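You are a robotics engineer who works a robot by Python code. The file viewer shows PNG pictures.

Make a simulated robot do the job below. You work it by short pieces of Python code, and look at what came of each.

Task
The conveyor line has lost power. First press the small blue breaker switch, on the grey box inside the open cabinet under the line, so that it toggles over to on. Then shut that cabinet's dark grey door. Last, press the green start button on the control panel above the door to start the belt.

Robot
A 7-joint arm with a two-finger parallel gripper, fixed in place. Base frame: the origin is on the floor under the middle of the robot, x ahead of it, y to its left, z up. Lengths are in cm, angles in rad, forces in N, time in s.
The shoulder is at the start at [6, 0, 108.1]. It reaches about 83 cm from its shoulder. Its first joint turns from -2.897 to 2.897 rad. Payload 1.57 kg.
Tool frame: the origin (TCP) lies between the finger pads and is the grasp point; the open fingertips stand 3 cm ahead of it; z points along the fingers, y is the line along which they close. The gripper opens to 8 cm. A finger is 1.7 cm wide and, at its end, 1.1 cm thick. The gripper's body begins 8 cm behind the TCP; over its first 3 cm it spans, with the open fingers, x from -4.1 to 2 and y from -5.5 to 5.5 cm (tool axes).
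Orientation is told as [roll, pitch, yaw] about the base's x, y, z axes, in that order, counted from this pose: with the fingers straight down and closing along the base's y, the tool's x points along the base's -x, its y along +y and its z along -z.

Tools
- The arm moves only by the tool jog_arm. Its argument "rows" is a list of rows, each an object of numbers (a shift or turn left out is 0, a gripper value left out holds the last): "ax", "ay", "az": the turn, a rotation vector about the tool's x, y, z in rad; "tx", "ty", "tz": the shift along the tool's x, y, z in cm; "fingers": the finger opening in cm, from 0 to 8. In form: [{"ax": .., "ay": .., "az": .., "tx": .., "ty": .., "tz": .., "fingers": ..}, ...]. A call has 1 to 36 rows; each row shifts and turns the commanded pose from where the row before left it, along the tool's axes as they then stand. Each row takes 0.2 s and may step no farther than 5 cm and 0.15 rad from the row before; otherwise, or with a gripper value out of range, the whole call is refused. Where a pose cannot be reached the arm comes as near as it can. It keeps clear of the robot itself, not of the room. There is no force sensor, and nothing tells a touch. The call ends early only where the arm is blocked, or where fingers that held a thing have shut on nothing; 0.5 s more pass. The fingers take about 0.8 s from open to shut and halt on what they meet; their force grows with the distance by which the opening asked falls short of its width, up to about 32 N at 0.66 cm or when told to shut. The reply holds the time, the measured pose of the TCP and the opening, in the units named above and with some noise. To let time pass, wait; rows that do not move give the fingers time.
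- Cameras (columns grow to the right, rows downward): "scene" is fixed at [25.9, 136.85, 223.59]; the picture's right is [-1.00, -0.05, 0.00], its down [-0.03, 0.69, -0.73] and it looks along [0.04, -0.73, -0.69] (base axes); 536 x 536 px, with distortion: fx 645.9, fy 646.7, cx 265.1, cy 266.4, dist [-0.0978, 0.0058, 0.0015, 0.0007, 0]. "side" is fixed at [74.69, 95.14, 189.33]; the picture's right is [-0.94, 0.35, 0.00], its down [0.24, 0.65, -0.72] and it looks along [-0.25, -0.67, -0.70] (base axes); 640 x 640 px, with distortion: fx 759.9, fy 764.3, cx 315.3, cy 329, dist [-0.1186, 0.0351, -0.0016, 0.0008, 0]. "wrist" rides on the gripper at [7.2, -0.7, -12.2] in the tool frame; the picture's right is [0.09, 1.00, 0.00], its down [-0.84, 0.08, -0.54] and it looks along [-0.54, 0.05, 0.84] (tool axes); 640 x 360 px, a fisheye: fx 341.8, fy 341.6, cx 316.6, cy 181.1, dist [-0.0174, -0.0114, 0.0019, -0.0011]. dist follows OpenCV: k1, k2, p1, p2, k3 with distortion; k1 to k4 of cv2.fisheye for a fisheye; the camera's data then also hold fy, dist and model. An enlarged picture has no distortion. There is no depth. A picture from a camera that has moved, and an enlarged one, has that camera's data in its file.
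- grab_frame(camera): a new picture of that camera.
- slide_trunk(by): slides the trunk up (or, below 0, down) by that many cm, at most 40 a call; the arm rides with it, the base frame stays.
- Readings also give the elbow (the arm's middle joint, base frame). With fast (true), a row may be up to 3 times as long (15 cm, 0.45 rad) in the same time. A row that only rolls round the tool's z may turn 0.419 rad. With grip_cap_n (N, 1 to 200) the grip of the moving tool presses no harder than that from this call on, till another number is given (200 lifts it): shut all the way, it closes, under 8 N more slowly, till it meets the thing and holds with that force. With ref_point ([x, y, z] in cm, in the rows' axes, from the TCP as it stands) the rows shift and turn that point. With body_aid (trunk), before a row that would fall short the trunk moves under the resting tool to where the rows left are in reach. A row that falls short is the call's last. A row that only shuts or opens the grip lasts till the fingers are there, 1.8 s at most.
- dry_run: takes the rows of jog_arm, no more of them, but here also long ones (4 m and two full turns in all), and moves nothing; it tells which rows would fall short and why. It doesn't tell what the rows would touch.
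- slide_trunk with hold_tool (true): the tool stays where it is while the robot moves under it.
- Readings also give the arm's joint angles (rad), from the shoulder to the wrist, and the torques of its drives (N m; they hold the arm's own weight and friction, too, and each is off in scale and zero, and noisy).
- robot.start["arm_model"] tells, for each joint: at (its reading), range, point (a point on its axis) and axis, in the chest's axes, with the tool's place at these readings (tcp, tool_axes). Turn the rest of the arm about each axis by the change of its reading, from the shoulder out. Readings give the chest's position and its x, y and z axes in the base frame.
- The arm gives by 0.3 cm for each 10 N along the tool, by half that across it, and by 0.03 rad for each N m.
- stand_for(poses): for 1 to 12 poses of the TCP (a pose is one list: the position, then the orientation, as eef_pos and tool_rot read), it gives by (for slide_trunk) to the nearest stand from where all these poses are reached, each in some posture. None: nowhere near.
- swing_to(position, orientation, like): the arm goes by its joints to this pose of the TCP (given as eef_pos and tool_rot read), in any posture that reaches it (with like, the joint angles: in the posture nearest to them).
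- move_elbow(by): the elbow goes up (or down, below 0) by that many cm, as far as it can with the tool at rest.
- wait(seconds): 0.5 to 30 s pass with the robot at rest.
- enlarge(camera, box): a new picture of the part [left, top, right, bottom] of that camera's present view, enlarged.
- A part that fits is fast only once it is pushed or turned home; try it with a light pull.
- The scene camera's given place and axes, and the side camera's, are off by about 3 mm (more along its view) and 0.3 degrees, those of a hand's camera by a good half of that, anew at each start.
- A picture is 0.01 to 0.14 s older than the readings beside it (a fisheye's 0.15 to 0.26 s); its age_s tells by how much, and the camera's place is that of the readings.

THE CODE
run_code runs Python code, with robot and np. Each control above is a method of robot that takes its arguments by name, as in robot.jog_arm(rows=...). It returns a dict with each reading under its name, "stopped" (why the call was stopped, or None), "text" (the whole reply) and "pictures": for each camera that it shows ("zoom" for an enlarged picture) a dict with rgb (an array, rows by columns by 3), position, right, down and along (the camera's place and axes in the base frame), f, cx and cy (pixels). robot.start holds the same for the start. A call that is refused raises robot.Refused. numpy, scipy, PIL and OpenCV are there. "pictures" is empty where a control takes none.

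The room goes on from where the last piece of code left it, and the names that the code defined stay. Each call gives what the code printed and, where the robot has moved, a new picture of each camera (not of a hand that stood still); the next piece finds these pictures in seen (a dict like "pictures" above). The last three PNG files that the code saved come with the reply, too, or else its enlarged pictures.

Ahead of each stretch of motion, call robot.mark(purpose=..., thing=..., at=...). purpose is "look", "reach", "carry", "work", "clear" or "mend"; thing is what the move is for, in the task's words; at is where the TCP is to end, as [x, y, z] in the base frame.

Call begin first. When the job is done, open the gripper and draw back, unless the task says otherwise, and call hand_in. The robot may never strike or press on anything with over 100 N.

Request:
begin()

```text
The code runs in /workdir/runs/start0.
clock: 0.0
eef_pos: [42.75, 6.47, 112.23]
tool_rot: [0.001, -0.002, 0.001]
gripper_width: 8.01
joint angles: [0.716, 1.957, -1.073, 1.614, 2.021, -2.011, 1.098]
joint torques: [0.92, 8.63, 5.86, -1.86, -0.05, 0.11, 0.01]
elbow: [28.36, -15.79, 120.65]
trunk travel left (down, up): [-45.6, 53.4]
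chest position: [-0.04, -0.05, 108.14]
chest axes: [[1.0, 0.0, 0.0], [0.0, 1.0, 0.0], [0.0, 0.0, 1.0]]
at 0 s; pictures: scene, wrist, side
```

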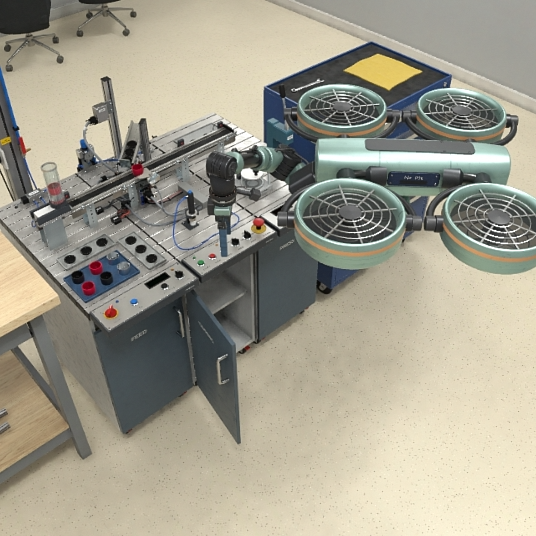

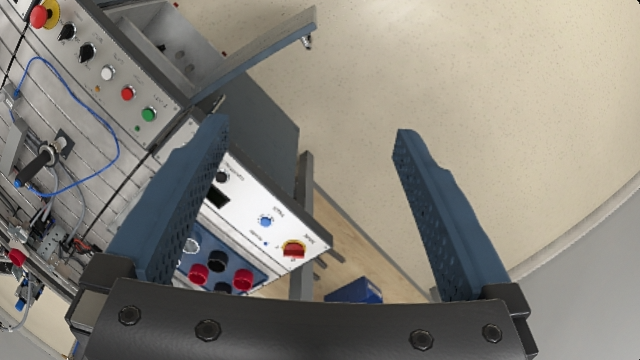

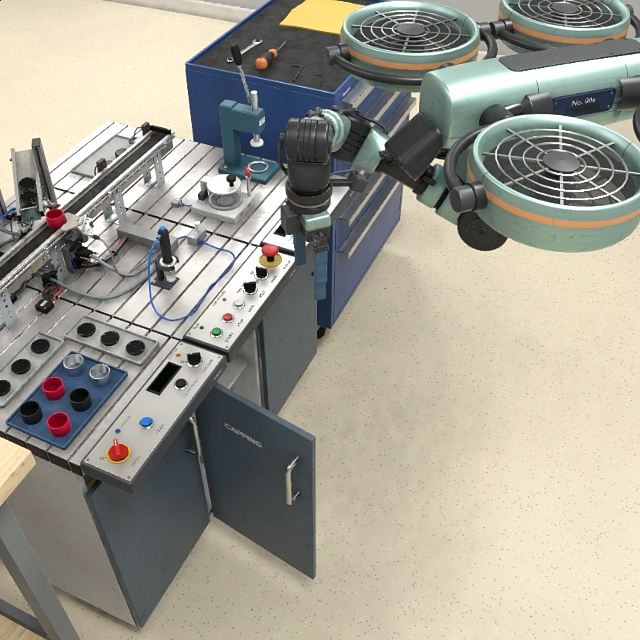

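```python
import numpy as np, cv2
from PIL import Image
s=robot.start
for k,v in s.items():
    if k!='pictures': print(k, v)
for k,v in s['pictures'].items():
    print(k,{a:b for a,b in v.items() if a!='rgb'})
z1=robot.enlarge(camera='scene',box=[160,220,300,360])
z2=robot.enlarge(camera='wrist',box=[100,0,240,130])
z3=robot.enlarge(camera='side',box=[170,240,330,420])
print({a:b for a,b in z1['pictures']['zoom'].items() if a!='rgb'})
print(z1['text'])
```

```text
stopped None
text clock: 0.0
eef_pos: [42.75, 6.47, 112.23]
tool_rot: [0.001, -0.002, 0.001]
gripper_width: 8.01
joint angles: [0.716, 1.957, -1.073, 1.614, 2.021, -2.011, 1.098]
joint torques: [0.92, 8.63, 5.86, -1.86, -0.05, 0.11, 0.01]
elbow: [28.36, -15.79, 120.65]
trunk travel left (down, up): [-45.6, 53.4]
chest position: [-0.04, -0.05, 108.14]
chest axes: [[1.0, 0.0, 0.0], [0.0, 1.0, 0.0], [0.0, 0.0, 1.0]]
clock 0.0
eef_pos [42.75, 6.47, 112.23]
tool_rot [0.001, -0.002, 0.001]
gripper_width 8.01
joint angles [0.716, 1.957, -1.073, 1.614, 2.021, -2.011, 1.098]
joint torques [0.92, 8.63, 5.86, -1.86, -0.05, 0.11, 0.01]
elbow [28.36, -15.79, 120.65]
trunk travel left (down, up) [-45.6, 53.4]
chest position [-0.04, -0.05, 108.14]
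chest axes [[1.0, 0.0, 0.0], [0.0, 1.0, 0.0], [0.0, 0.0, 1.0]]
arm_model {'at': [0.71646, 1.95634, -1.07425, 1.61356, 2.02196, -2.0101, 1.09816], 'range': [[-2.86234, 2.86234], [-1.15192, 2.16421], [-2.56563, 2.56563], [0.03491, 2.56563], [-2.86234, 2.86234], [-2.00713, 2.00713], [-3.00197, 3.00197]], 'point': [[6.0, 0.0, 9.0], [6.0, 0.0, 0.0], [12.29, -5.48, 3.38], [28.3, -15.89, 12.62], [34.42, -9.89, 17.89], [42.83, 6.55, 26.56], [42.83, 6.55, 19.56]], 'axis': [[0.0, 0.0, -1.0], [-0.6567, -0.7542, 0.0], [0.6988, -0.6085, 0.3761], [-0.5622, -0.1422, 0.8147], [0.4119, 0.8061, 0.425], [0.8905, -0.455, -0.0001], [-0.0002, -0.0003, -1.0]], 'slides': [False, False, False, False, False, False, False], 'tcp': [42.82, 6.54, 4.06], 'tool_axes': [[-1.0, -0.0002, 0.0002], [-0.0002, 1.0, -0.0003], [-0.0002, -0.0003, -1.0]]}
scene {'position': array([ 25.9 , 136.85, 223.59]), 'right': array([-0.9987, -0.0509,  0.    ]), 'down': array([-0.0349,  0.685 , -0.7277]), 'along': array([ 0.0371, -0.7268, -0.6859]), 'f': 645.9, 'cx': 265.1, 'cy': 266.4, 'fy': 646.7, 'dist': array([-0.0978,  0.0058,  0.0015,  0.0007,  0.    ]), 'model': 'radial', 'age_s': 0.069}
wrist {'position': array([ 35.6 ,   5.97, 124.56]), 'right': array([-9.020e-02,  9.959e-01,  3.000e-04]), 'down': array([0.8374, 0.0757, 0.5413]), 'along': array([ 0.5391,  0.0491, -0.8408]), 'f': 341.8, 'cx': 316.6, 'cy': 181.1, 'fy': 341.6, 'dist': array([-0.0174, -0.0114,  0.0019, -0.0011]), 'model': 'fisheye', 'age_s': 0.246}
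side {'position': array([ 74.69,  95.14, 189.33]), 'right': array([-0.937 ,  0.3493,  0.    ]), 'down': array([ 0.2434,  0.6528, -0.7174]), 'along': array([-0.2506, -0.6722, -0.6967]), 'f': 759.9, 'cx': 315.3, 'cy': 329.0, 'fy': 764.3, 'dist': array([-0.1186,  0.0351, -0.0016,  0.0008,  0.    ]), 'model': 'radial', 'age_s': 0.081}
{'position': array([ 25.9 , 136.85, 223.59]), 'right': array([-0.9987, -0.0509,  0.    ]), 'down': array([-0.0349,  0.685 , -0.7277]), 'along': array([ 0.0371, -0.7268, -0.6859]), 'f': 2463.2, 'cx': 402.7, 'cy': 177.6, 'age_s': 0.069}
3.81 times; it has an f, cx and cy of its own
at 0 s; pictures: 002_zoom.png, 003_zoom.png, 004_zoom.png
```

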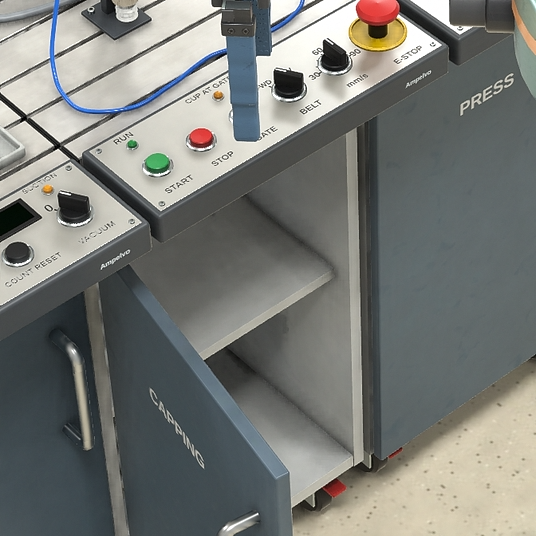

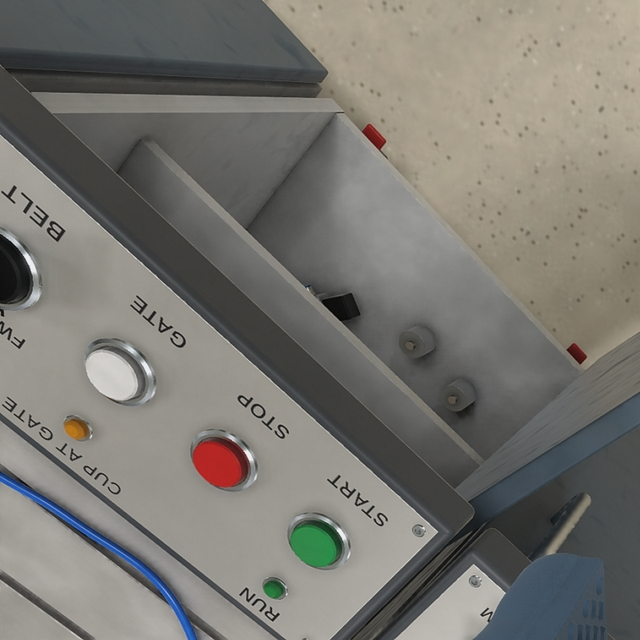

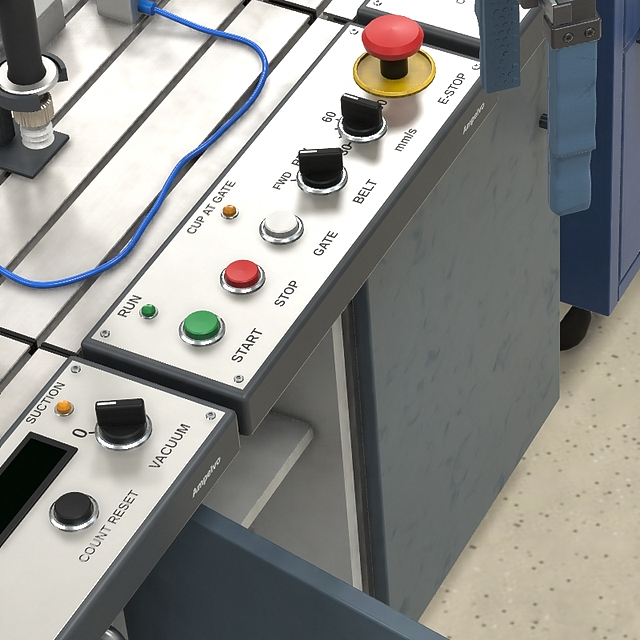

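```python
def ray(c,uv):
    uv=np.array(uv,float).reshape(1,1,2)
    K=np.array([[c['f'],0,c['cx']],[0,c.get('fy',c['f']),c['cy']],[0,0,1]])
    m=c.get('model')
    if m=='fisheye':
        x,y=cv2.fisheye.undistortPoints(uv,K,np.array(c['dist'],float)).ravel()
    elif m=='radial':
        x,y=cv2.undistortPoints(uv,K,np.array(c['dist'],float)).ravel()
    else:
        x=(uv[0,0,0]-c['cx'])/c['f']; y=(uv[0,0,1]-c['cy'])/c.get('fy',c['f'])
    d=np.array(c['along'])+x*np.array(c['right'])+y*np.array(c['down'])
    return np.array(c['position'],float), d/np.linalg.norm(d)
def proj(c,P):
    P=np.array(P,float).reshape(-1,3)-np.array(c['position'])
    Q=np.stack([P@c['right'],P@c['down'],P@c['along']],1)
    K=np.array([[c['f'],0,c['cx']],[0,c.get('fy',c['f']),c['cy']],[0,0,1]])
    m=c.get('model')
    if m=='fisheye':
        r=np.hypot(Q[:,0],Q[:,1]); th=np.arctan2(r,Q[:,2]); k=c['dist']
        td=th*(1+k[0]*th**2+k[1]*th**4+k[2]*th**6+k[3]*th**8)
        return np.stack([K[0,0]*td*Q[:,0]/r+K[0,2],K[1,1]*td*Q[:,1]/r+K[1,2]],1)
    d=np.array(c['dist'],float) if m=='radial' else np.zeros(5)
    return cv2.projectPoints(Q.reshape(-1,1,3),np.zeros(3),np.zeros(3),K,d)[0].reshape(-1,2)
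def tri(*obs):
    A=np.zeros((3,3));b=np.zeros(3);R=[]
    for c,uv in obs:
        o,d=ray(c,uv);M=np.eye(3)-np.outer(d,d);A+=M;b+=M@o;R.append((o,M))
    P=np.linalg.solve(A,b)
    return P.round(2),[round(float(np.linalg.norm(M@(P-o))),2) for o,M in R]
def onz(c,uv,z):
    o,d=ray(c,uv);return (o+d*(z-o[2])/d[2]).round(2)
def onplane(c,uv,p0,n):
    o,d=ray(c,uv);return (o+d*(np.dot(p0-o,n))/np.dot(d,n)).round(2)
Z1=z1['pictures']['zoom'];Z2=z2['pictures']['zoom'];Z3=z3['pictures']['zoom']
S0=s['pictures']
print('start',tri((Z1,(157.5,160.5)),(Z2,(314.5,545)),(Z3,(202,322.5))))
print('stop',tri((Z1,(201.5,136)),(Z2,(219,463.5)),(Z3,(242,271))))
print('gate',tri((Z2,(113,375)),(Z3,(281,223))))
print('run led',tri((Z1,(132.5,144)),(Z2,(274,589)),(Z3,(148,310))))
print('screw FL',tri((Z1,(161.5,204)),(Z2,(418.5,531)),(Z3,(238.5,379))))
print('shelf corner',tri((Z1,(331,271)),(Z2,(147,140)),(Z3,(312,428))))
print('cab floor corner',tri((Z1,(352,453)),(Z2,(338,115))))
z4=robot.enlarge(camera='scene',box=[150,280,320,450])
z5=robot.enlarge(camera='side',box=[160,370,380,590])
z6=robot.enlarge(camera='wrist',box=[170,0,340,130])
Z4=z4['pictures']['zoom'];Z5=z5['pictures']['zoom'];Z6=z6['pictures']['zoom']
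```

```text
start (array([ 54.82, -18.06,  78.94]), [0.43, 0.44, 0.35])
stop (array([ 51.39, -21.59,  78.81]), [0.47, 0.44, 0.34])
gate (array([ 47.85, -25.08,  79.07]), [0.35, 0.35])
run led (array([ 57.42, -20.67,  78.46]), [0.48, 0.49, 0.32])
screw FL (array([ 53.97, -13.5 ,  78.19]), [0.45, 0.43, 0.39])
shelf corner (array([ 42.39, -46.08,  37.57]), [0.61, 0.39, 0.41])
cab floor corner (array([ 40.93, -45.31,   8.29]), [0.05, 0.05])
at 0 s; pictures: 005_zoom.png, 006_zoom.png, 007_zoom.png
```

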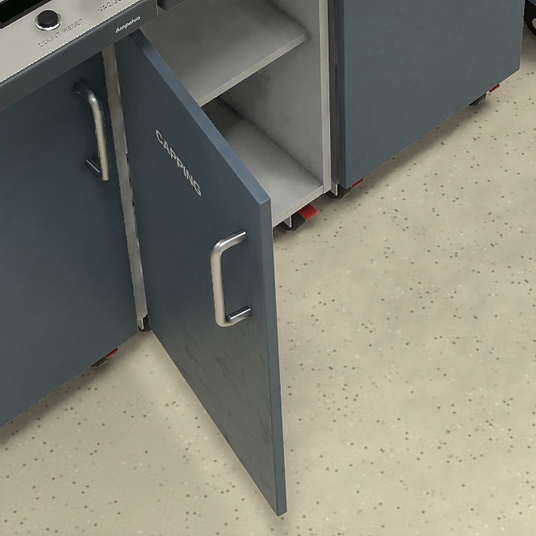

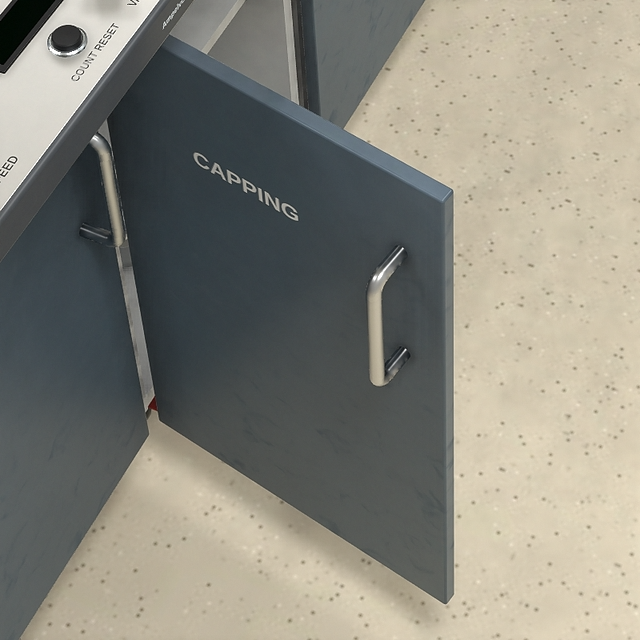

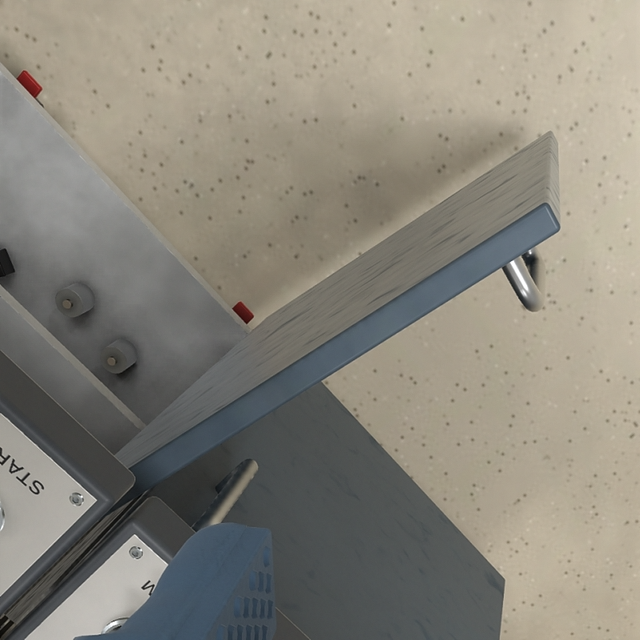

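```python
print('door top outer corner',tri((Z4,(259,205)),(Z5,(443,200)),(Z6,(559,229))))
print('door top inner corner',tri((Z4,(270,200)),(Z5,(453,190)),(Z6,(546,204))))
print('door bot inner corner',tri((Z4,(287,512)),(Z5,(453,598)),(Z6,(551,131))))
print('door bot outer corner',tri((Z4,(278,516)),(Z5,(447,604))))
print('door bot hinge outer',tri((Z4,(152,327)),(Z5,(160,419))))
print('handle top',tri((Z4,(241,236)),(Z5,(400,252))))
print('handle bot',tri((Z4,(246,312)),(Z5,(405,353))))
print('handle bend top',tri((Z4,(217,252)),(Z5,(376,285))))
print('handle bend bot',tri((Z4,(221,320)),(Z5,(378,378))))
print('panel FL top',tri((Z1,(160,217)),(Z2,(468,514)),(Z3,(246,397))))
print('panel FL bottom',tri((Z1,(162,242)),(Z3,(249,434))))
print('panel FR screw',tri((Z1,(433,44)),(Z3,(476,66))))
print('panel BL screw',tri((Z1,(96,153)),(Z3,(104,333))))
for z in (69,70,71):
  print(z,[onz(Z6,p,z) for p in [(546,204),(131,468),(559,229),(140,492)]],[onz(Z1,p,z) for p in [(130,265),(118,271),(288,470),(275,478)]])
print([onz(Z2,p,8.3) for p in [(338,115),(583,372),(248,224)]])
print([onz(Z2,p,37.5) for p in [(147,140),(480,458)]])
```

```text
door top outer corner (array([42.76,  6.84, 66.63]), [0.42, 0.39, 0.14])
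door top inner corner (array([41.73,  6.11, 66.52]), [0.37, 0.35, 0.13])
door bot inner corner (array([41.71,  6.06,  7.66]), [0.12, 0.26, 0.17])
door bot outer corner (array([42.64,  7.73,  9.75]), [0.19, 0.19])
door bot hinge outer (array([ 61.48, -20.4 ,   7.9 ]), [0.29, 0.29])
handle top (array([45.23,  5.18, 59.51]), [0.33, 0.33])
handle bot (array([45.17,  5.51, 46.96]), [0.31, 0.31])
handle bend top (array([47.61,  6.65, 58.55]), [0.32, 0.32])
handle bend bot (array([47.79,  6.7 , 46.81]), [0.22, 0.22])
panel FL top (array([ 53.66, -11.66,  78.08]), [0.44, 0.38, 0.33])
panel FL bottom (array([ 53.88, -10.72,  76.15]), [0.24, 0.24])
panel FR screw (array([ 31.86, -33.94,  79.49]), [0.23, 0.23])
panel BL screw (array([ 60.22, -17.79,  79.79]), [0.36, 0.36])
69 [array([41.52,  5.98, 69.  ]), array([ 55.92, -14.72,  69.  ]), array([42.51,  6.68, 69.  ]), array([ 57.2, -14.4,  69. ])] [array([ 57.7 , -14.51,  69.  ]), array([ 58.66, -13.72,  69.  ]), array([41.81,  8.12, 69.  ]), array([42.79,  9.01, 69.  ])]
70 [array([41.41,  5.98, 70.  ]), array([ 55.56, -14.35,  70.  ]), array([42.39,  6.67, 70.  ]), array([ 56.82, -14.04,  70.  ])] [array([ 57.5 , -13.53,  70.  ]), array([ 58.45, -12.75,  70.  ]), array([41.7 ,  8.95, 70.  ]), array([42.68,  9.83, 70.  ])]
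71 [array([41.3 ,  5.98, 71.  ]), array([ 55.19, -13.97,  71.  ]), array([42.26,  6.65, 71.  ]), array([ 56.43, -13.67,  71.  ])] [array([ 57.29, -12.55,  71.  ]), array([ 58.24, -11.77,  71.  ]), array([41.6 ,  9.78, 71.  ]), array([42.57, 10.66, 71.  ])]
[array([ 40.88, -45.31,   8.3 ]), array([ 62.55, -23.36,   8.3 ]), array([ 51.2 , -56.17,   8.3 ])]
[array([ 42.38, -46.57,  37.5 ]), array([ 63.62, -25.16,  37.5 ])]
at 0 s; pictures: none, as the robot has not moved
```

```python
z7=robot.enlarge(camera='scene',box=[230,30,536,336])
z8=robot.enlarge(camera='side',box=[280,0,640,360])
z9=robot.enlarge(camera='side',box=[160,0,440,280])
Z7=z7['pictures']['zoom'];Z8=z8['pictures']['zoom'];Z9=z9['pictures']['zoom']
```

```text
at 0 s; pictures: 008_zoom.png, 009_zoom.png, 010_zoom.png
```

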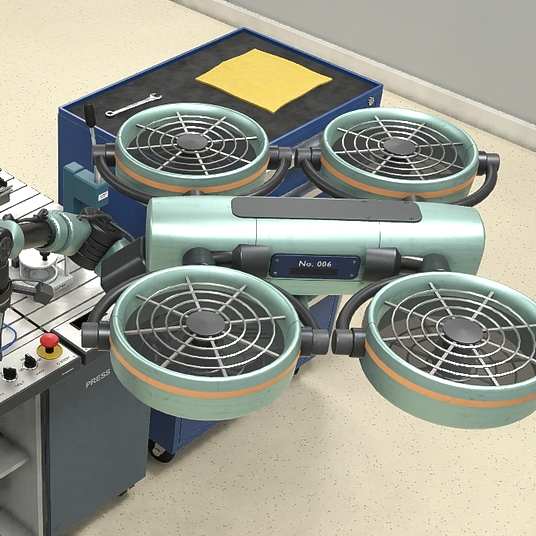

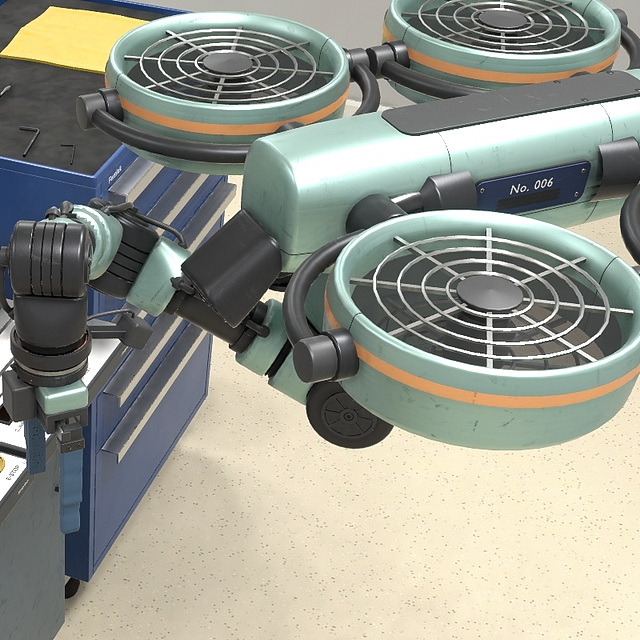

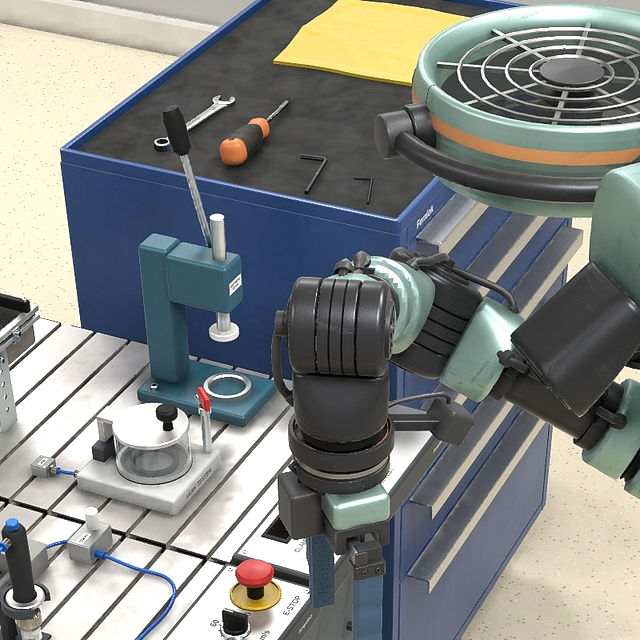

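```python
print('rotor FR',tri((Z7,(191,141)),(Z8,(229,63))))
print('rotor FL',tri((Z7,(205,323)),(Z8,(489,292))))
print('rotor BR',tri((Z7,(398,146)),(Z8,(503,17))))
print('FR pivot front',tri((Z7,(98,157)),(Z8,(84,111))))
print('FL pivot front',tri((Z7,(86,337)),(Z8,(303,360))))
print('cart corner',tri((Z7,(59,108)),(Z9,(61,149))))
print('lever top',tri((Z7,(88,105)),(Z9,(171,108))))
print('wrench',tri((Z7,(156,97)),(Z9,(222,102))))
print('cloth',tri((Z7,(196,78)),(Z9,(274,62))))
print('estop',tri((Z1,(378,10)),(Z3,(393,32))))
print('nose',tri((Z7,(103,284)),(Z8,(233,327))))
```

```text
rotor FR (array([ 13.13, -21.53, 135.37]), [0.04, 0.04])
rotor FL (array([ 12.92,  24.4 , 135.08]), [0.2, 0.2])
rotor BR (array([-19.62, -21.85, 135.37]), [0.16, 0.16])
FR pivot front (array([ 28.  , -23.19, 131.58]), [0.45, 0.45])
FL pivot front (array([ 28.29,  23.81, 131.87]), [0.38, 0.38])
cart corner (array([  38.63, -104.39,   97.3 ]), [0.26, 0.26])
lever top (array([ 31.08, -78.02, 111.99]), [0.27, 0.27])
wrench (array([  15.26, -113.74,   95.91]), [0.21, 0.21])
cloth (array([   5.12, -122.99,   96.36]), [0.01, 0.01])
estop (array([ 36.9 , -35.14,  82.53]), [0.42, 0.42])
nose (array([ 26.32,   7.83, 126.64]), [1.35, 1.35])
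at 0 s; pictures: none, as the robot has not moved
```

```python
from scipy.spatial.transform import Rotation as Rot, Slerp
R0=np.diag([-1.,1,-1])
def Rof(rpy): return Rot.from_euler('xyz',rpy).as_matrix()@R0
def rpyof(R): return Rot.from_matrix(R@R0.T).as_euler('xyz')
O=np.array([51.7,-34.3,0]); L=np.array([0.702,0.712,0]);L/=np.linalg.norm(L); A=np.array([L[1],-L[0],0]); UP=np.array([0,0,1.])
YAW=np.arctan2(A[1],A[0])
def W(a,l,z): return O+a*A+l*L+z*UP
def C(P): P=np.array(P)-O; return np.array([P@A,P@L,P[...,2]]).T.round(2)
def rows_from(poses,fing=None):
    rows=[]
    for i in range(1,len(poses)):
        p0,Ra=poses[i-1];p1,Rb=poses[i]
        t=Ra.T@(p1-p0); w=Rot.from_matrix(Ra.T@Rb).as_rotvec()
        r=dict(tx=float(t[0]),ty=float(t[1]),tz=float(t[2]),ax=float(w[0]),ay=float(w[1]),az=float(w[2]))
        if fing is not None and fing[i-1] is not None: r['fingers']=float(fing[i-1])
        rows.append(r)
    return rows
def ease(n,ramp=2):
    v=np.array([min(1,(i+1)/(ramp+1),(n-i)/(ramp+1)) for i in range(n)]);return np.r_[0,np.cumsum(v)/v.sum()].clip(0,1)
def line(p0,Ra,p1,Rb,step=4,ang=0.13,ramp=2):
    d=np.linalg.norm(p1-p0);th=np.linalg.norm(Rot.from_matrix(Ra.T@Rb).as_rotvec())
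    n=1
    while True:
        u=ease(n,ramp);m=np.diff(u).max()
        if m*d<=step and m*th<=ang:break
        n+=1
    sl=Slerp([0,1],Rot.from_matrix([Ra,Rb]))
    return [(p0+(p1-p0)*t,sl(t).as_matrix()) for t in u]
AM=s['arm_model']
def fk(q,chest):
    pts=[np.array(p,float) for p in AM['point']];ax=[np.array(a,float) for a in AM['axis']]
    tcp=np.array(AM['tcp'],float);T=np.array(AM['tool_axes'],float).T
    for i in range(7):
        R=Rot.from_rotvec(ax[i]/np.linalg.norm(ax[i])*(q[i]-AM['at'][i])).as_matrix()
        for j in range(i+1,7):
            pts[j]=pts[i]+R@(pts[j]-pts[i]);ax[j]=R@ax[j]
        tcp=pts[i]+R@(tcp-pts[i]);T=R@T
    return np.array(pts)+chest,tcp+chest,T
def pose(r): return np.array(r['eef_pos'],float),Rof(r['tool_rot'])
p0,Ra=pose(s)
p1=W(-22,-2,89);Rb=Rof([0,-np.radians(70),YAW])
ps=line(p0,Ra,p1,Rb);rows=rows_from(ps)
print(len(rows),p1,C(p0))
d=robot.dry_run(rows=rows);print(d)
print(C(onz(Z9,(402,222),97)),onz(Z9,(402,222),97))
for a in (5,15,25,30):
  print(a,robot.stand_for(poses=[list(W(a,0,50))+[0,-np.radians(75),YAW]])['text'])
print([C(onz(Z1,p,37.5)) for p in [(245,195),(135,265),(200,352)]])
```

```text
13 [ 34.62984903 -20.27823315  89.        ] [-35.    22.75 112.23]
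{'stopped': None, 'text': 'would fall short: row 7, 8, 9, 10, 11, 12, 13 (row 7: joint 4 at its end (1 is at the shoulder); short by 0.4 cm and 0.017 rad; the last pose is in reach with the trunk moved by 10.0 cm; with body_aid the robot looks for a place from which the rows are in reach)', 'would fall short': 'row 7, 8, 9, 10, 11, 12, 13 (row 7: joint 4 at its end (1 is at the shoulder); short by 0.4 cm and 0.017 rad; the last pose is in reach with the trunk moved by 10.0 cm; with body_aid the robot looks for a place from which the rows are in reach)', 'pictures': {}}
[ -4.97 -59.82  97.  ] [  6.16 -73.41  97.  ]
5 by: -30.0
15 by: -40.0
25 by: None
30 by: None
[array([ 16.67, -15.  ,  37.5 ]), array([16.3 ,  0.51, 37.5 ]), array([ 1.89,  3.32, 37.5 ])]
at 0 s; pictures: scene, wrist, side
```

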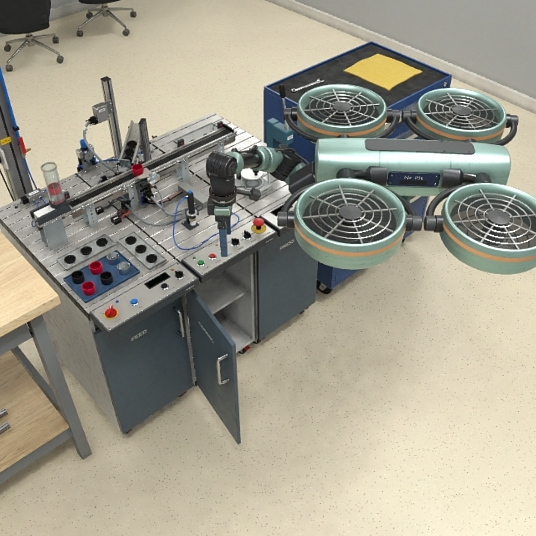

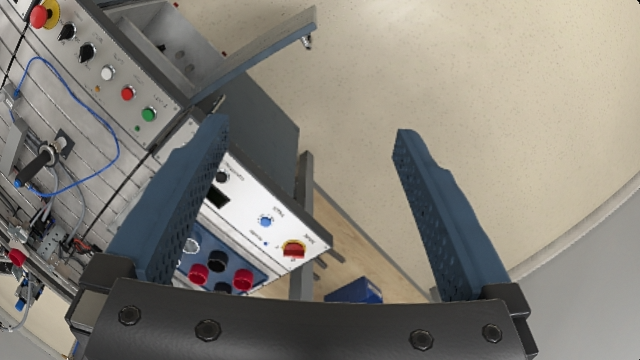

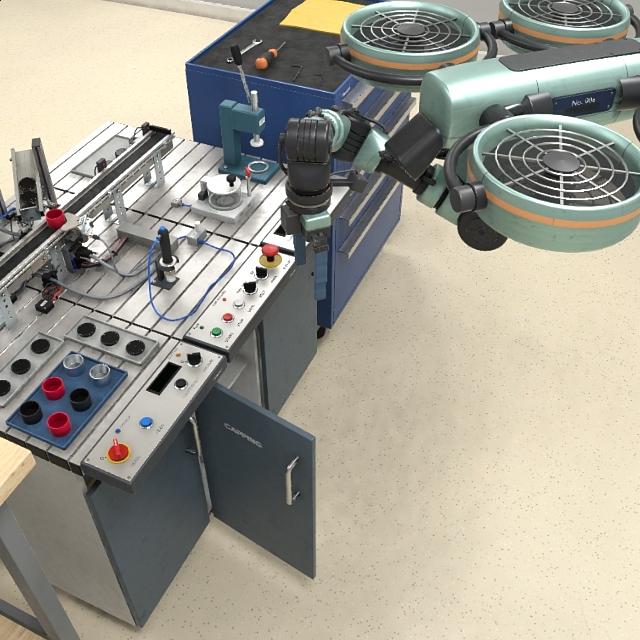

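```python
q=np.array(AM['at']);
for q4 in (0.035,0.4,1,1.6,2,2.3,2.565):
    q[3]=q4;P,t,T=fk(q,np.zeros(3));print(q4,np.linalg.norm(P[5]-P[1]).round(1))
print(np.linalg.norm(P[3]-P[1]),np.linalg.norm(P[5]-P[3]))
SH=np.array([6,0,108.1])
print([np.linalg.norm(p-22.5*R[:,2]-SH).round(1) for p,R in ps])
print(C([42.76,6.84,66.6]),C([41.73,6.11,66.5]),C([61.48,-20.4,7.9]),C([53.66,-11.66,78]),C([42.39,-46.08,37.5]),C([54.82,-18.06,78.9]))
za=robot.enlarge(camera='wrist',box=[150,35,210,85])
zb=robot.enlarge(camera='scene',box=[180,255,270,345])
zc=robot.enlarge(camera='side',box=[190,310,296,416])
```

```text
0.035 60.1
0.4 60.0
1 55.6
1.6 46.1
2 37.5
2.3 30.0
2.565 22.9
30.15039800732322 30.149595353835185
[np.float64(45.8), np.float64(44.5), np.float64(41.8), np.float64(37.8), np.float64(33.8), np.float64(29.8), np.float64(26.0), np.float64(22.4), np.float64(19.3), np.float64(17.1), np.float64(16.1), np.float64(16.6), np.float64(17.8), np.float64(18.5)]
[-35.25  23.02  66.6 ] [-35.47  21.78  66.5 ] [-2.79 16.76  7.9 ] [-14.5  17.5  78. ] [  1.64 -14.92  37.5 ] [-9.18 13.75 78.9 ]
at 0 s; pictures: 017_zoom.png, 018_zoom.png, 019_zoom.png
```

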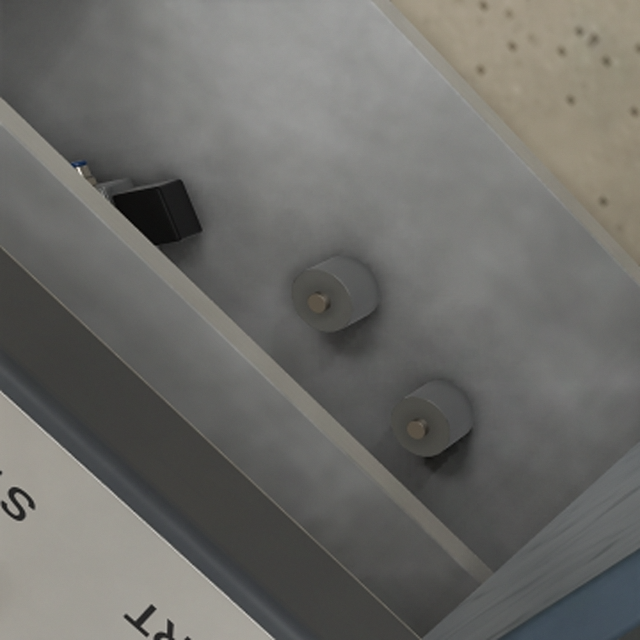

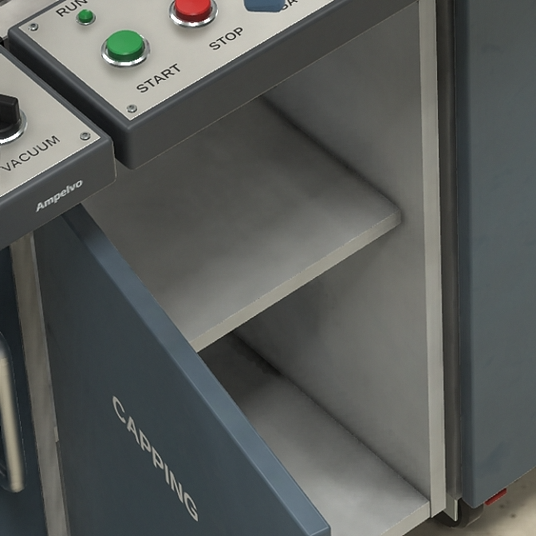

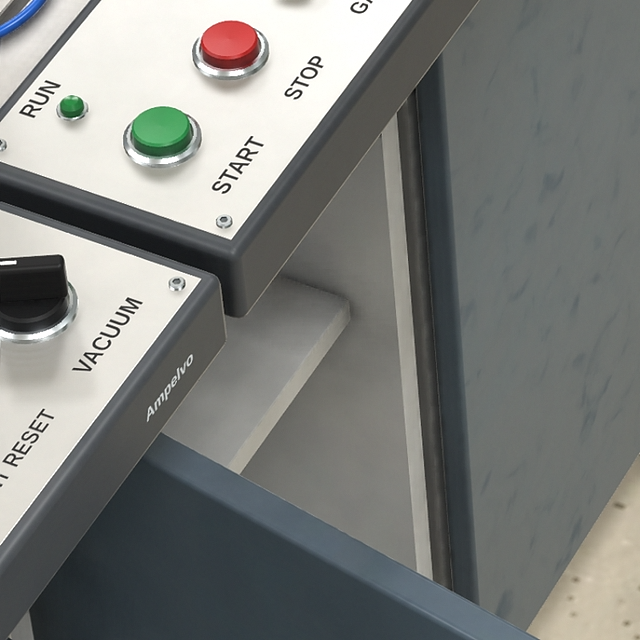

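```python
def bez(P,u):
    P=[np.array(p,float) for p in P]
    while len(P)>1: P=[P[i]*(1-u)+P[i+1]*u for i in range(len(P)-1)]
    return P[0]
def resample(f,step=4,ang=0.13,ramp=2,N=400):
    us=np.linspace(0,1,N+1);ps=[f(u) for u in us]
    c=[0]
    for i in range(N):
        c.append(c[-1]+max(np.linalg.norm(ps[i+1][0]-ps[i][0])/step,np.linalg.norm(Rot.from_matrix(ps[i][1].T@ps[i+1][1]).as_rotvec())/ang,1e-9))
    c=np.array(c);n=1
    while np.diff(ease(n,ramp)).max()*c[-1]>1:n+=1
    return [f(float(np.interp(t*c[-1],c,us))) for t in ease(n,ramp)]
Rb=Rof([0,-np.radians(70),YAW])
sl=Slerp([0,1],Rot.from_matrix([Ra,Rb]))
dz=35
f=lambda u:(bez([p0,W(-27,5,70+dz),W(-11,-1,56+dz)],u),sl(u).as_matrix())
ps=resample(f);rows=rows_from(ps)
for p,R in ps: print(C(p+3*R[:,2]-dz*UP),C(p-22.5*R[:,2]-dz*UP),C(p+R@np.array([9,0,-12])-dz*UP),np.linalg.norm(p-22.5*R[:,2]-SH).round(1))
print(robot.dry_run(rows=rows)['text'])
```

```text
[-35.    22.75  74.23] [-35.01  22.7   99.73] [-41.41  16.4   89.21] 45.8
[-34.4   21.73  73.79] [-35.31  21.32  99.27] [-41.46  15.3   88.44] 44.5
[-33.16  19.74  72.88] [-35.88  18.68  98.21] [-41.49  13.22  86.81] 41.9
[-31.18  16.9   71.45] [-36.64  15.01  96.29] [-41.32  10.38  84.13] 38.1
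[-29.08  14.24  69.96] [-37.24  11.71  93.98] [-40.87   7.87  81.2 ] 34.5
[-26.85  11.74  68.38] [-37.65   8.79  91.29] [-40.12   5.7   78.04] 31.0
[-24.5    9.41  66.73] [-37.82   6.25  88.24] [-39.06   3.85  74.68] 27.9
[-22.04   7.25  64.99] [-37.73   4.1   84.84] [-37.66   2.32  71.13] 25.2
[-19.47   5.26  63.17] [-37.34   2.33  81.13] [-35.92   1.1   67.43] 23.2
[-16.8    3.44  61.26] [-36.61   0.94  77.12] [-33.82   0.17  63.6 ] 22.2
[-14.02   1.79  59.26] [-3.551e+01 -7.000e-02  7.286e+01] [-31.36  -0.48  59.67] 22.4
[-11.15   0.31  57.17] [-34.03  -0.71  68.37] [-28.54  -0.86  55.68] 24.1
[-9.18 -0.59 55.71] [-32.82  -0.94  65.27] [-26.45  -0.98  52.99] 25.9
[-8.18 -1.   54.97] [-32.14  -1.    63.7 ] [-25.35  -1.    51.65] 27.1
would fall short: row 9, 10, 11 (row 9: joint 4 at its end (1 is at the shoulder); short by 2.5 cm and 0.087 rad; another posture of the arm reaches the last pose; with body_aid the robot looks for a place from which the rows are in reach)
at 0 s; pictures: scene, wrist, side
```

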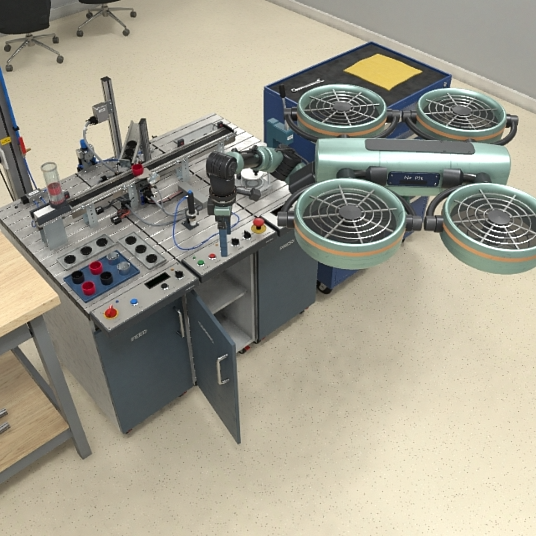

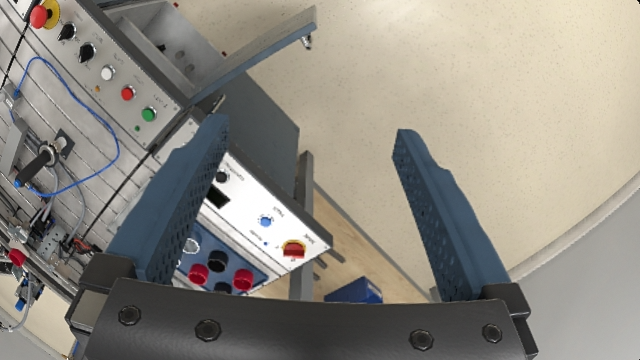

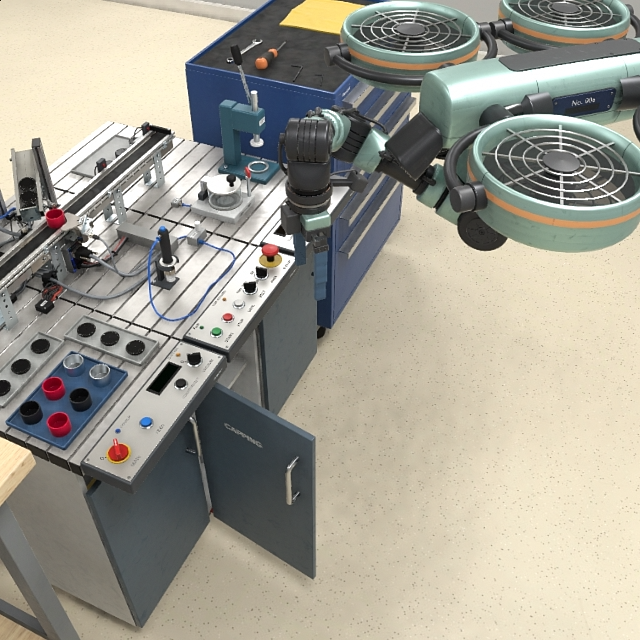

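```python
np.set_printoptions(suppress=True,linewidth=160)
f=lambda u:(bez([p0,W(-23,8,70+dz),W(-11,0,54+dz)],u),Rof([0,-np.radians(68)*u**1.3,YAW*(1-(1-u)**1.3)]))
ps=resample(f);ps[0]=(p0,Ra);rows=rows_from(ps)
for p,R in ps: print(C(p+3*R[:,2]-dz*UP),C(p-22.5*R[:,2]-dz*UP),C(p+R@np.array([-4.5,0,-8])-dz*UP),np.linalg.norm(p-22.5*R[:,2]-SH).round(1))
print(robot.dry_run(rows=rows)['text'])
```

```text
[-35.    22.75  74.23] [-35.01  22.7   99.73] [-31.8   25.89  85.24] 45.8
[-34.23  21.87  73.77] [-34.47  21.65  99.27] [-31.03  24.83  84.83] 45.1
[-32.64  20.17  72.81] [-33.71  19.29  98.28] [-29.62  22.64  84.04] 43.4
[-30.2   17.71  71.26] [-33.01  15.81  96.53] [-27.72  19.39  82.76] 40.7
[-27.8   15.45  69.65] [-32.71  12.69  94.52] [-26.09  16.41  81.37] 38.0
[-25.45  13.34  67.99] [-32.67  10.    92.22] [-24.69  13.7   79.84] 35.4
[-23.16  11.36  66.29] [-32.79   7.72  89.62] [-23.46  11.24  78.17] 32.8
[-20.9    9.48  64.54] [-32.98   5.83  86.7 ] [-22.37   9.04  76.32] 30.4
[-18.69   7.69  62.74] [-33.16   4.31  83.46] [-21.37   7.07  74.3 ] 28.3
[-16.52   5.99  60.89] [-33.27   3.09  79.9 ] [-20.44   5.31  72.09] 26.6
[-14.39   4.37  58.99] [-33.24   2.14  76.01] [-19.54   3.76  69.68] 25.5
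[-12.3    2.82  57.03] [-33.03   1.38  71.81] [-18.64   2.38  67.07] 25.3
[-10.25   1.36  55.  ] [-32.58   0.73  67.29] [-17.71   1.15  64.24] 26.1
[-8.89  0.44 53.6 ] [-32.13   0.28  64.09] [-17.07   0.39  62.23] 27.3
[-8.22 -0.   52.88] [-31.86  -0.    62.43] [-16.73  -0.    61.17] 28.0
every row is in reach
at 0 s; pictures: scene, wrist, side
```

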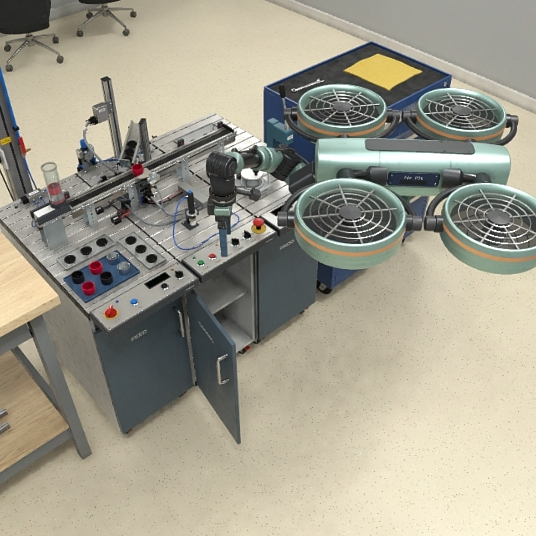

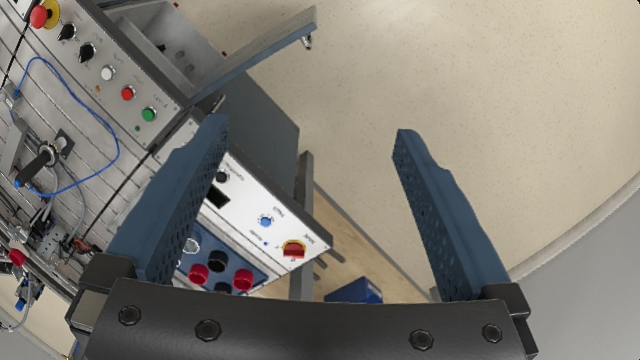

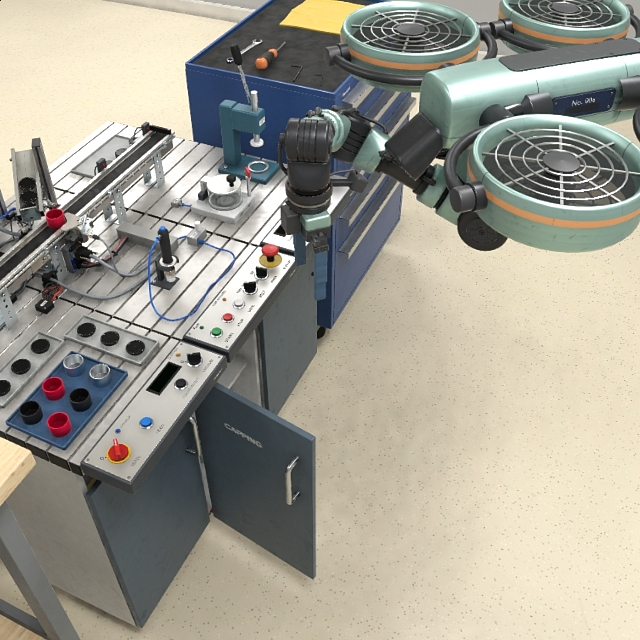

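```python
dz=34
f=lambda u:(bez([p0,W(-22,5,71+dz),W(-11,0,54+dz)],u),Rof([0,-np.radians(68)*u**1.35,YAW*(1-(1-u)**1.3)]))
ps=resample(f);ps[0]=(p0,Ra);rows=rows_from(ps)
for p,R in ps: print(C(p+R@np.array([0,5.3,3])-dz*UP),C(p+R@np.array([-4.5,0,-8])-dz*UP),np.linalg.norm(p-22.5*R[:,2]-SH).round(1))
t=robot.dry_run(rows=rows)['text'];print(t)
if 'every row' in t:
    robot.mark(purpose='reach',thing='blue breaker switch',at=[float(x) for x in W(-11,0,54)])
    r=robot.slide_trunk(by=-dz);print(r['text'])
```

```text
[-38.72  26.52  75.24] [-31.8   25.89  86.24] 45.8
[-37.86  25.66  74.82] [-31.03  24.78  85.86] 45.1
[-36.09  23.98  73.93] [-29.61  22.48  85.11] 43.5
[-33.34  21.55  72.47] [-27.63  19.06  83.9 ] 41.0
[-30.48  19.21  70.83] [-25.84  15.77  82.49] 38.3
[-27.59  16.99  69.05] [-24.26  12.7   80.88] 35.6
[-24.8   14.98  67.22] [-22.93  10.02  79.11] 33.0
[-22.12  13.14  65.34] [-21.79   7.7   77.16] 30.6
[-19.54  11.47  63.41] [-20.79   5.73  75.02] 28.4
[-17.06   9.94  61.43] [-19.9    4.07  72.68] 26.7
[-14.68   8.56  59.39] [-19.09   2.7   70.14] 25.6
[-12.41   7.32  57.29] [-18.3    1.6   67.38] 25.4
[-10.25   6.23  55.13] [-17.53   0.72  64.4 ] 26.4
[-8.88  5.59 53.64] [-17.     0.23  62.28] 27.6
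[-8.22  5.3  52.88] [-16.73  -0.    61.17] 28.4
every row is in reach
clock: 4.5
eef_pos: [42.86, 6.56, 78.1]
tool_rot: [0.001, -0.002, 0.001]
gripper_width: 8.01
joint angles: [0.716, 1.957, -1.073, 1.613, 2.023, -2.012, 1.098]
joint torques: [1.25, 9.17, 5.96, -2.08, 0.02, 0.09, 0.01]
elbow: [28.13, -16.05, 86.39]
trunk travel left (down, up): [-11.6, 87.4]
chest position: [0.07, 0.06, 74.1]
chest axes: [[1.0, 0.0, -0.0001], [0.0, 1.0, 0.0], [0.0001, 0.0, 1.0]]
at 5 s; pictures: scene, wrist, side
```

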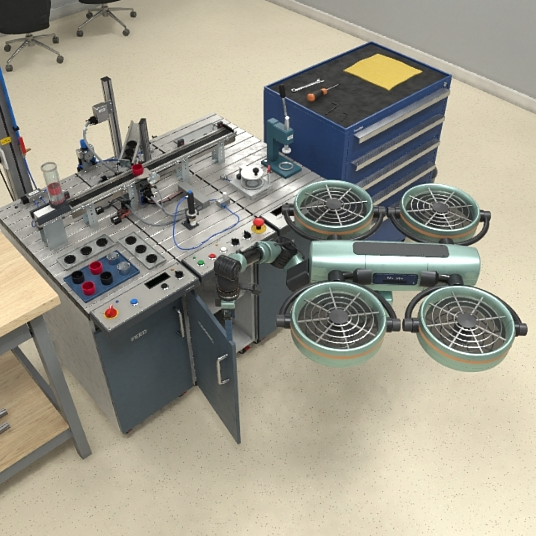

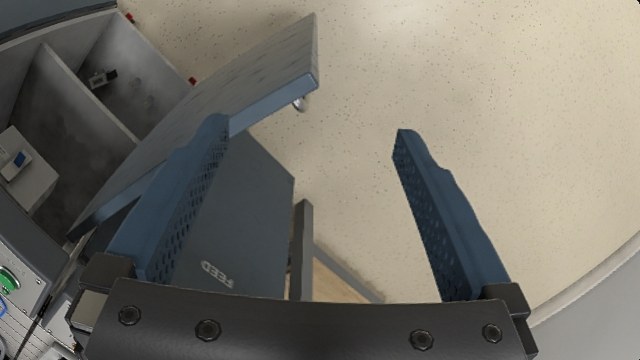

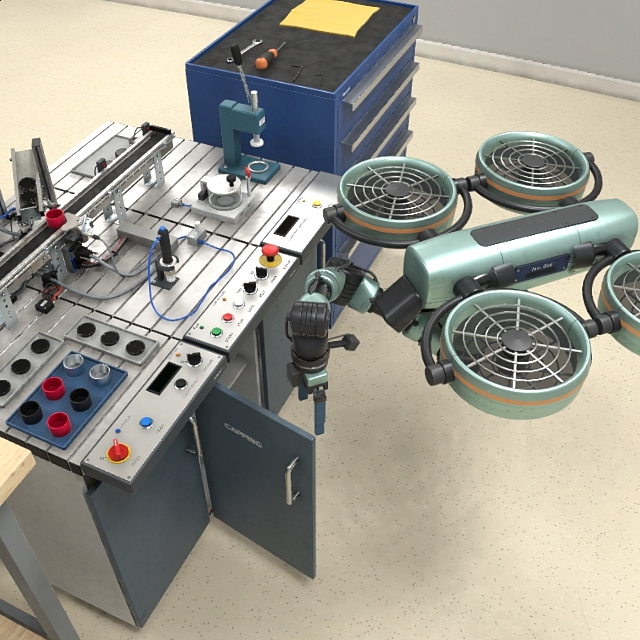

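```python
S1=dict(seen)
ZA=robot.enlarge(camera='wrist',box=[0,115,100,225])['pictures']['zoom']
ZB=robot.enlarge(camera='wrist',box=[0,0,220,320])['pictures']['zoom']
ZC=robot.enlarge(camera='wrist',box=[200,0,340,140])['pictures']['zoom']
for c in (ZA,ZB,ZC):print({a:b for a,b in c.items() if a!='rgb'},c['rgb'].shape)
```

```text
{'position': array([35.55,  5.94, 90.42]), 'right': array([-0.0922,  0.9958,  0.0001]), 'down': array([0.8372, 0.0775, 0.5413]), 'along': array([ 0.539 ,  0.0501, -0.8408]), 'f': 929.6, 'cx': 1331.3, 'cy': 368.0, 'age_s': 0.239} (640, 640, 3)
{'position': array([35.55,  5.94, 90.42]), 'right': array([-0.0922,  0.9958,  0.0001]), 'down': array([0.8372, 0.0775, 0.5413]), 'along': array([ 0.539 ,  0.0501, -0.8408]), 'f': 378.7, 'cx': 705.2, 'cy': 377.8, 'age_s': 0.239} (640, 640, 3)
{'position': array([35.55,  5.94, 90.42]), 'right': array([-0.0922,  0.9958,  0.0001]), 'down': array([0.8372, 0.0775, 0.5413]), 'along': array([ 0.539 ,  0.0501, -0.8408]), 'f': 1280.1, 'cx': 526.6, 'cy': 794.8, 'age_s': 0.239} (640, 640, 3)
at 5 s; pictures: 027_zoom.png, 028_zoom.png, 029_zoom.png
```

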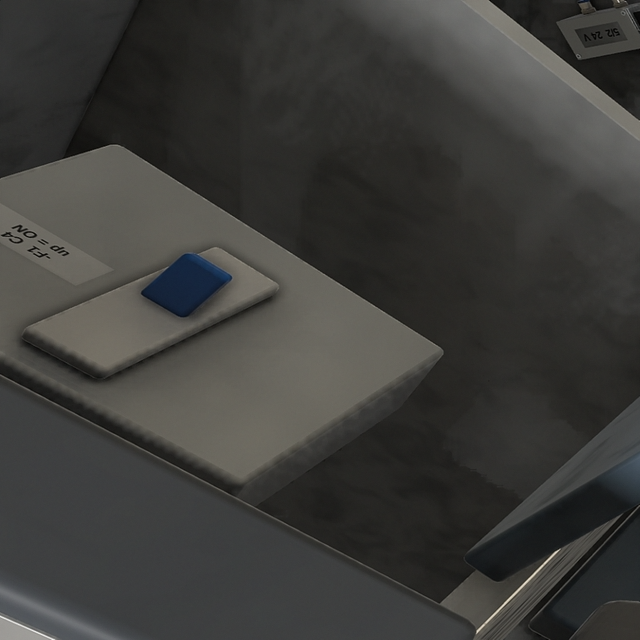

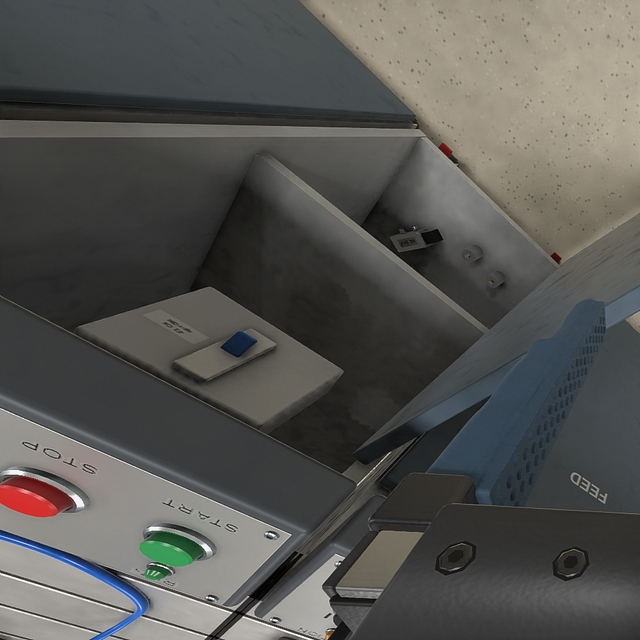

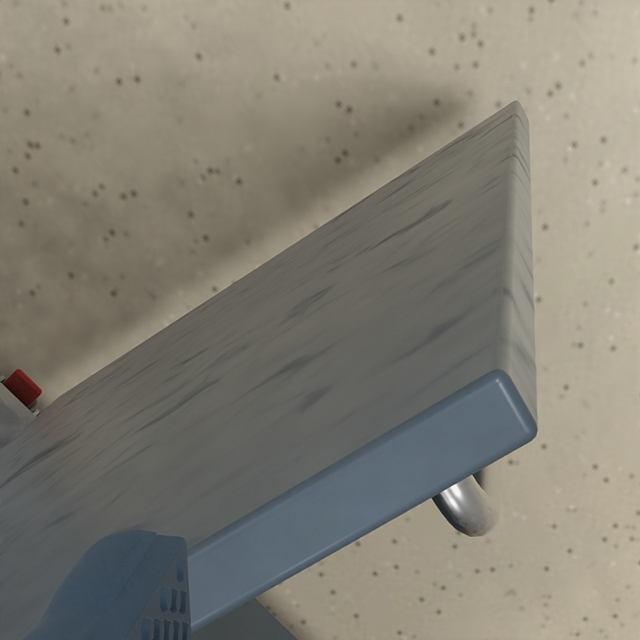

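```python
for a in (2,5,10,15,20):
    print(a,[C(onplane(ZA,uv,W(a,0,0),A)) for uv in [(208,266),(118,144),(444,352),(235,490)]])
print('door top inner',tri((Z6,(546,204)),(ZC,(499,369)),(Z4,(270,200)),(Z5,(453,190))))
print('door top outer',tri((Z6,(559,229)),(ZC,(538,433)),(Z4,(259,205)),(Z5,(443,200))))
print('start',tri((Z2,(314.5,545)),(ZB,(165,550))))
print('screw',tri((Z2,(418.5,531)),(ZB,(272,535))))
print('shelf',tri((Z2,(147,140)),(ZB,(260,152))))
print([C(onz(ZA,uv,66.6)) for uv in [(465,556),(498,582)]])
```

```text
2 [array([ 2.  ,  2.35, 59.44]), array([ 2.  , -2.66, 57.08]), array([ 2.  ,  9.04, 57.22]), array([ 1.99,  9.06, 66.1 ])]
5 [array([ 5.  ,  1.27, 57.21]), array([ 5.  , -4.09, 54.68]), array([ 5.  ,  8.44, 54.84]), array([ 5.  ,  8.46, 64.35])]
10 [array([10.  , -0.52, 53.5 ]), array([10.  , -6.48, 50.69]), array([ 9.99,  7.45, 50.86]), array([10.  ,  7.47, 61.44])]
15 [array([15.  , -2.32, 49.79]), array([15.  , -8.87, 46.69]), array([15.  ,  6.46, 46.89]), array([14.99,  6.48, 58.53])]
20 [array([20.  , -4.11, 46.08]), array([ 20.  , -11.27,  42.7 ]), array([20.  ,  5.47, 42.91]), array([20.  ,  5.49, 55.61])]
door top inner (array([41.73,  6.06, 66.45]), [0.1, 0.05, 0.38, 0.36])
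door top outer (array([42.76,  6.83, 66.63]), [0.13, 0.01, 0.42, 0.39])
start (array([ 54.71, -18.22,  79.63]), [0.11, 0.11])
screw (array([ 53.9 , -13.56,  79.04]), [0.03, 0.03])
shelf (array([ 42.2 , -45.79,  38.82]), [0.08, 0.08])
[array([-1.62, 15.48, 66.6 ]), array([-1.21, 16.8 , 66.6 ])]
at 5 s; pictures: none, as the robot has not moved
```

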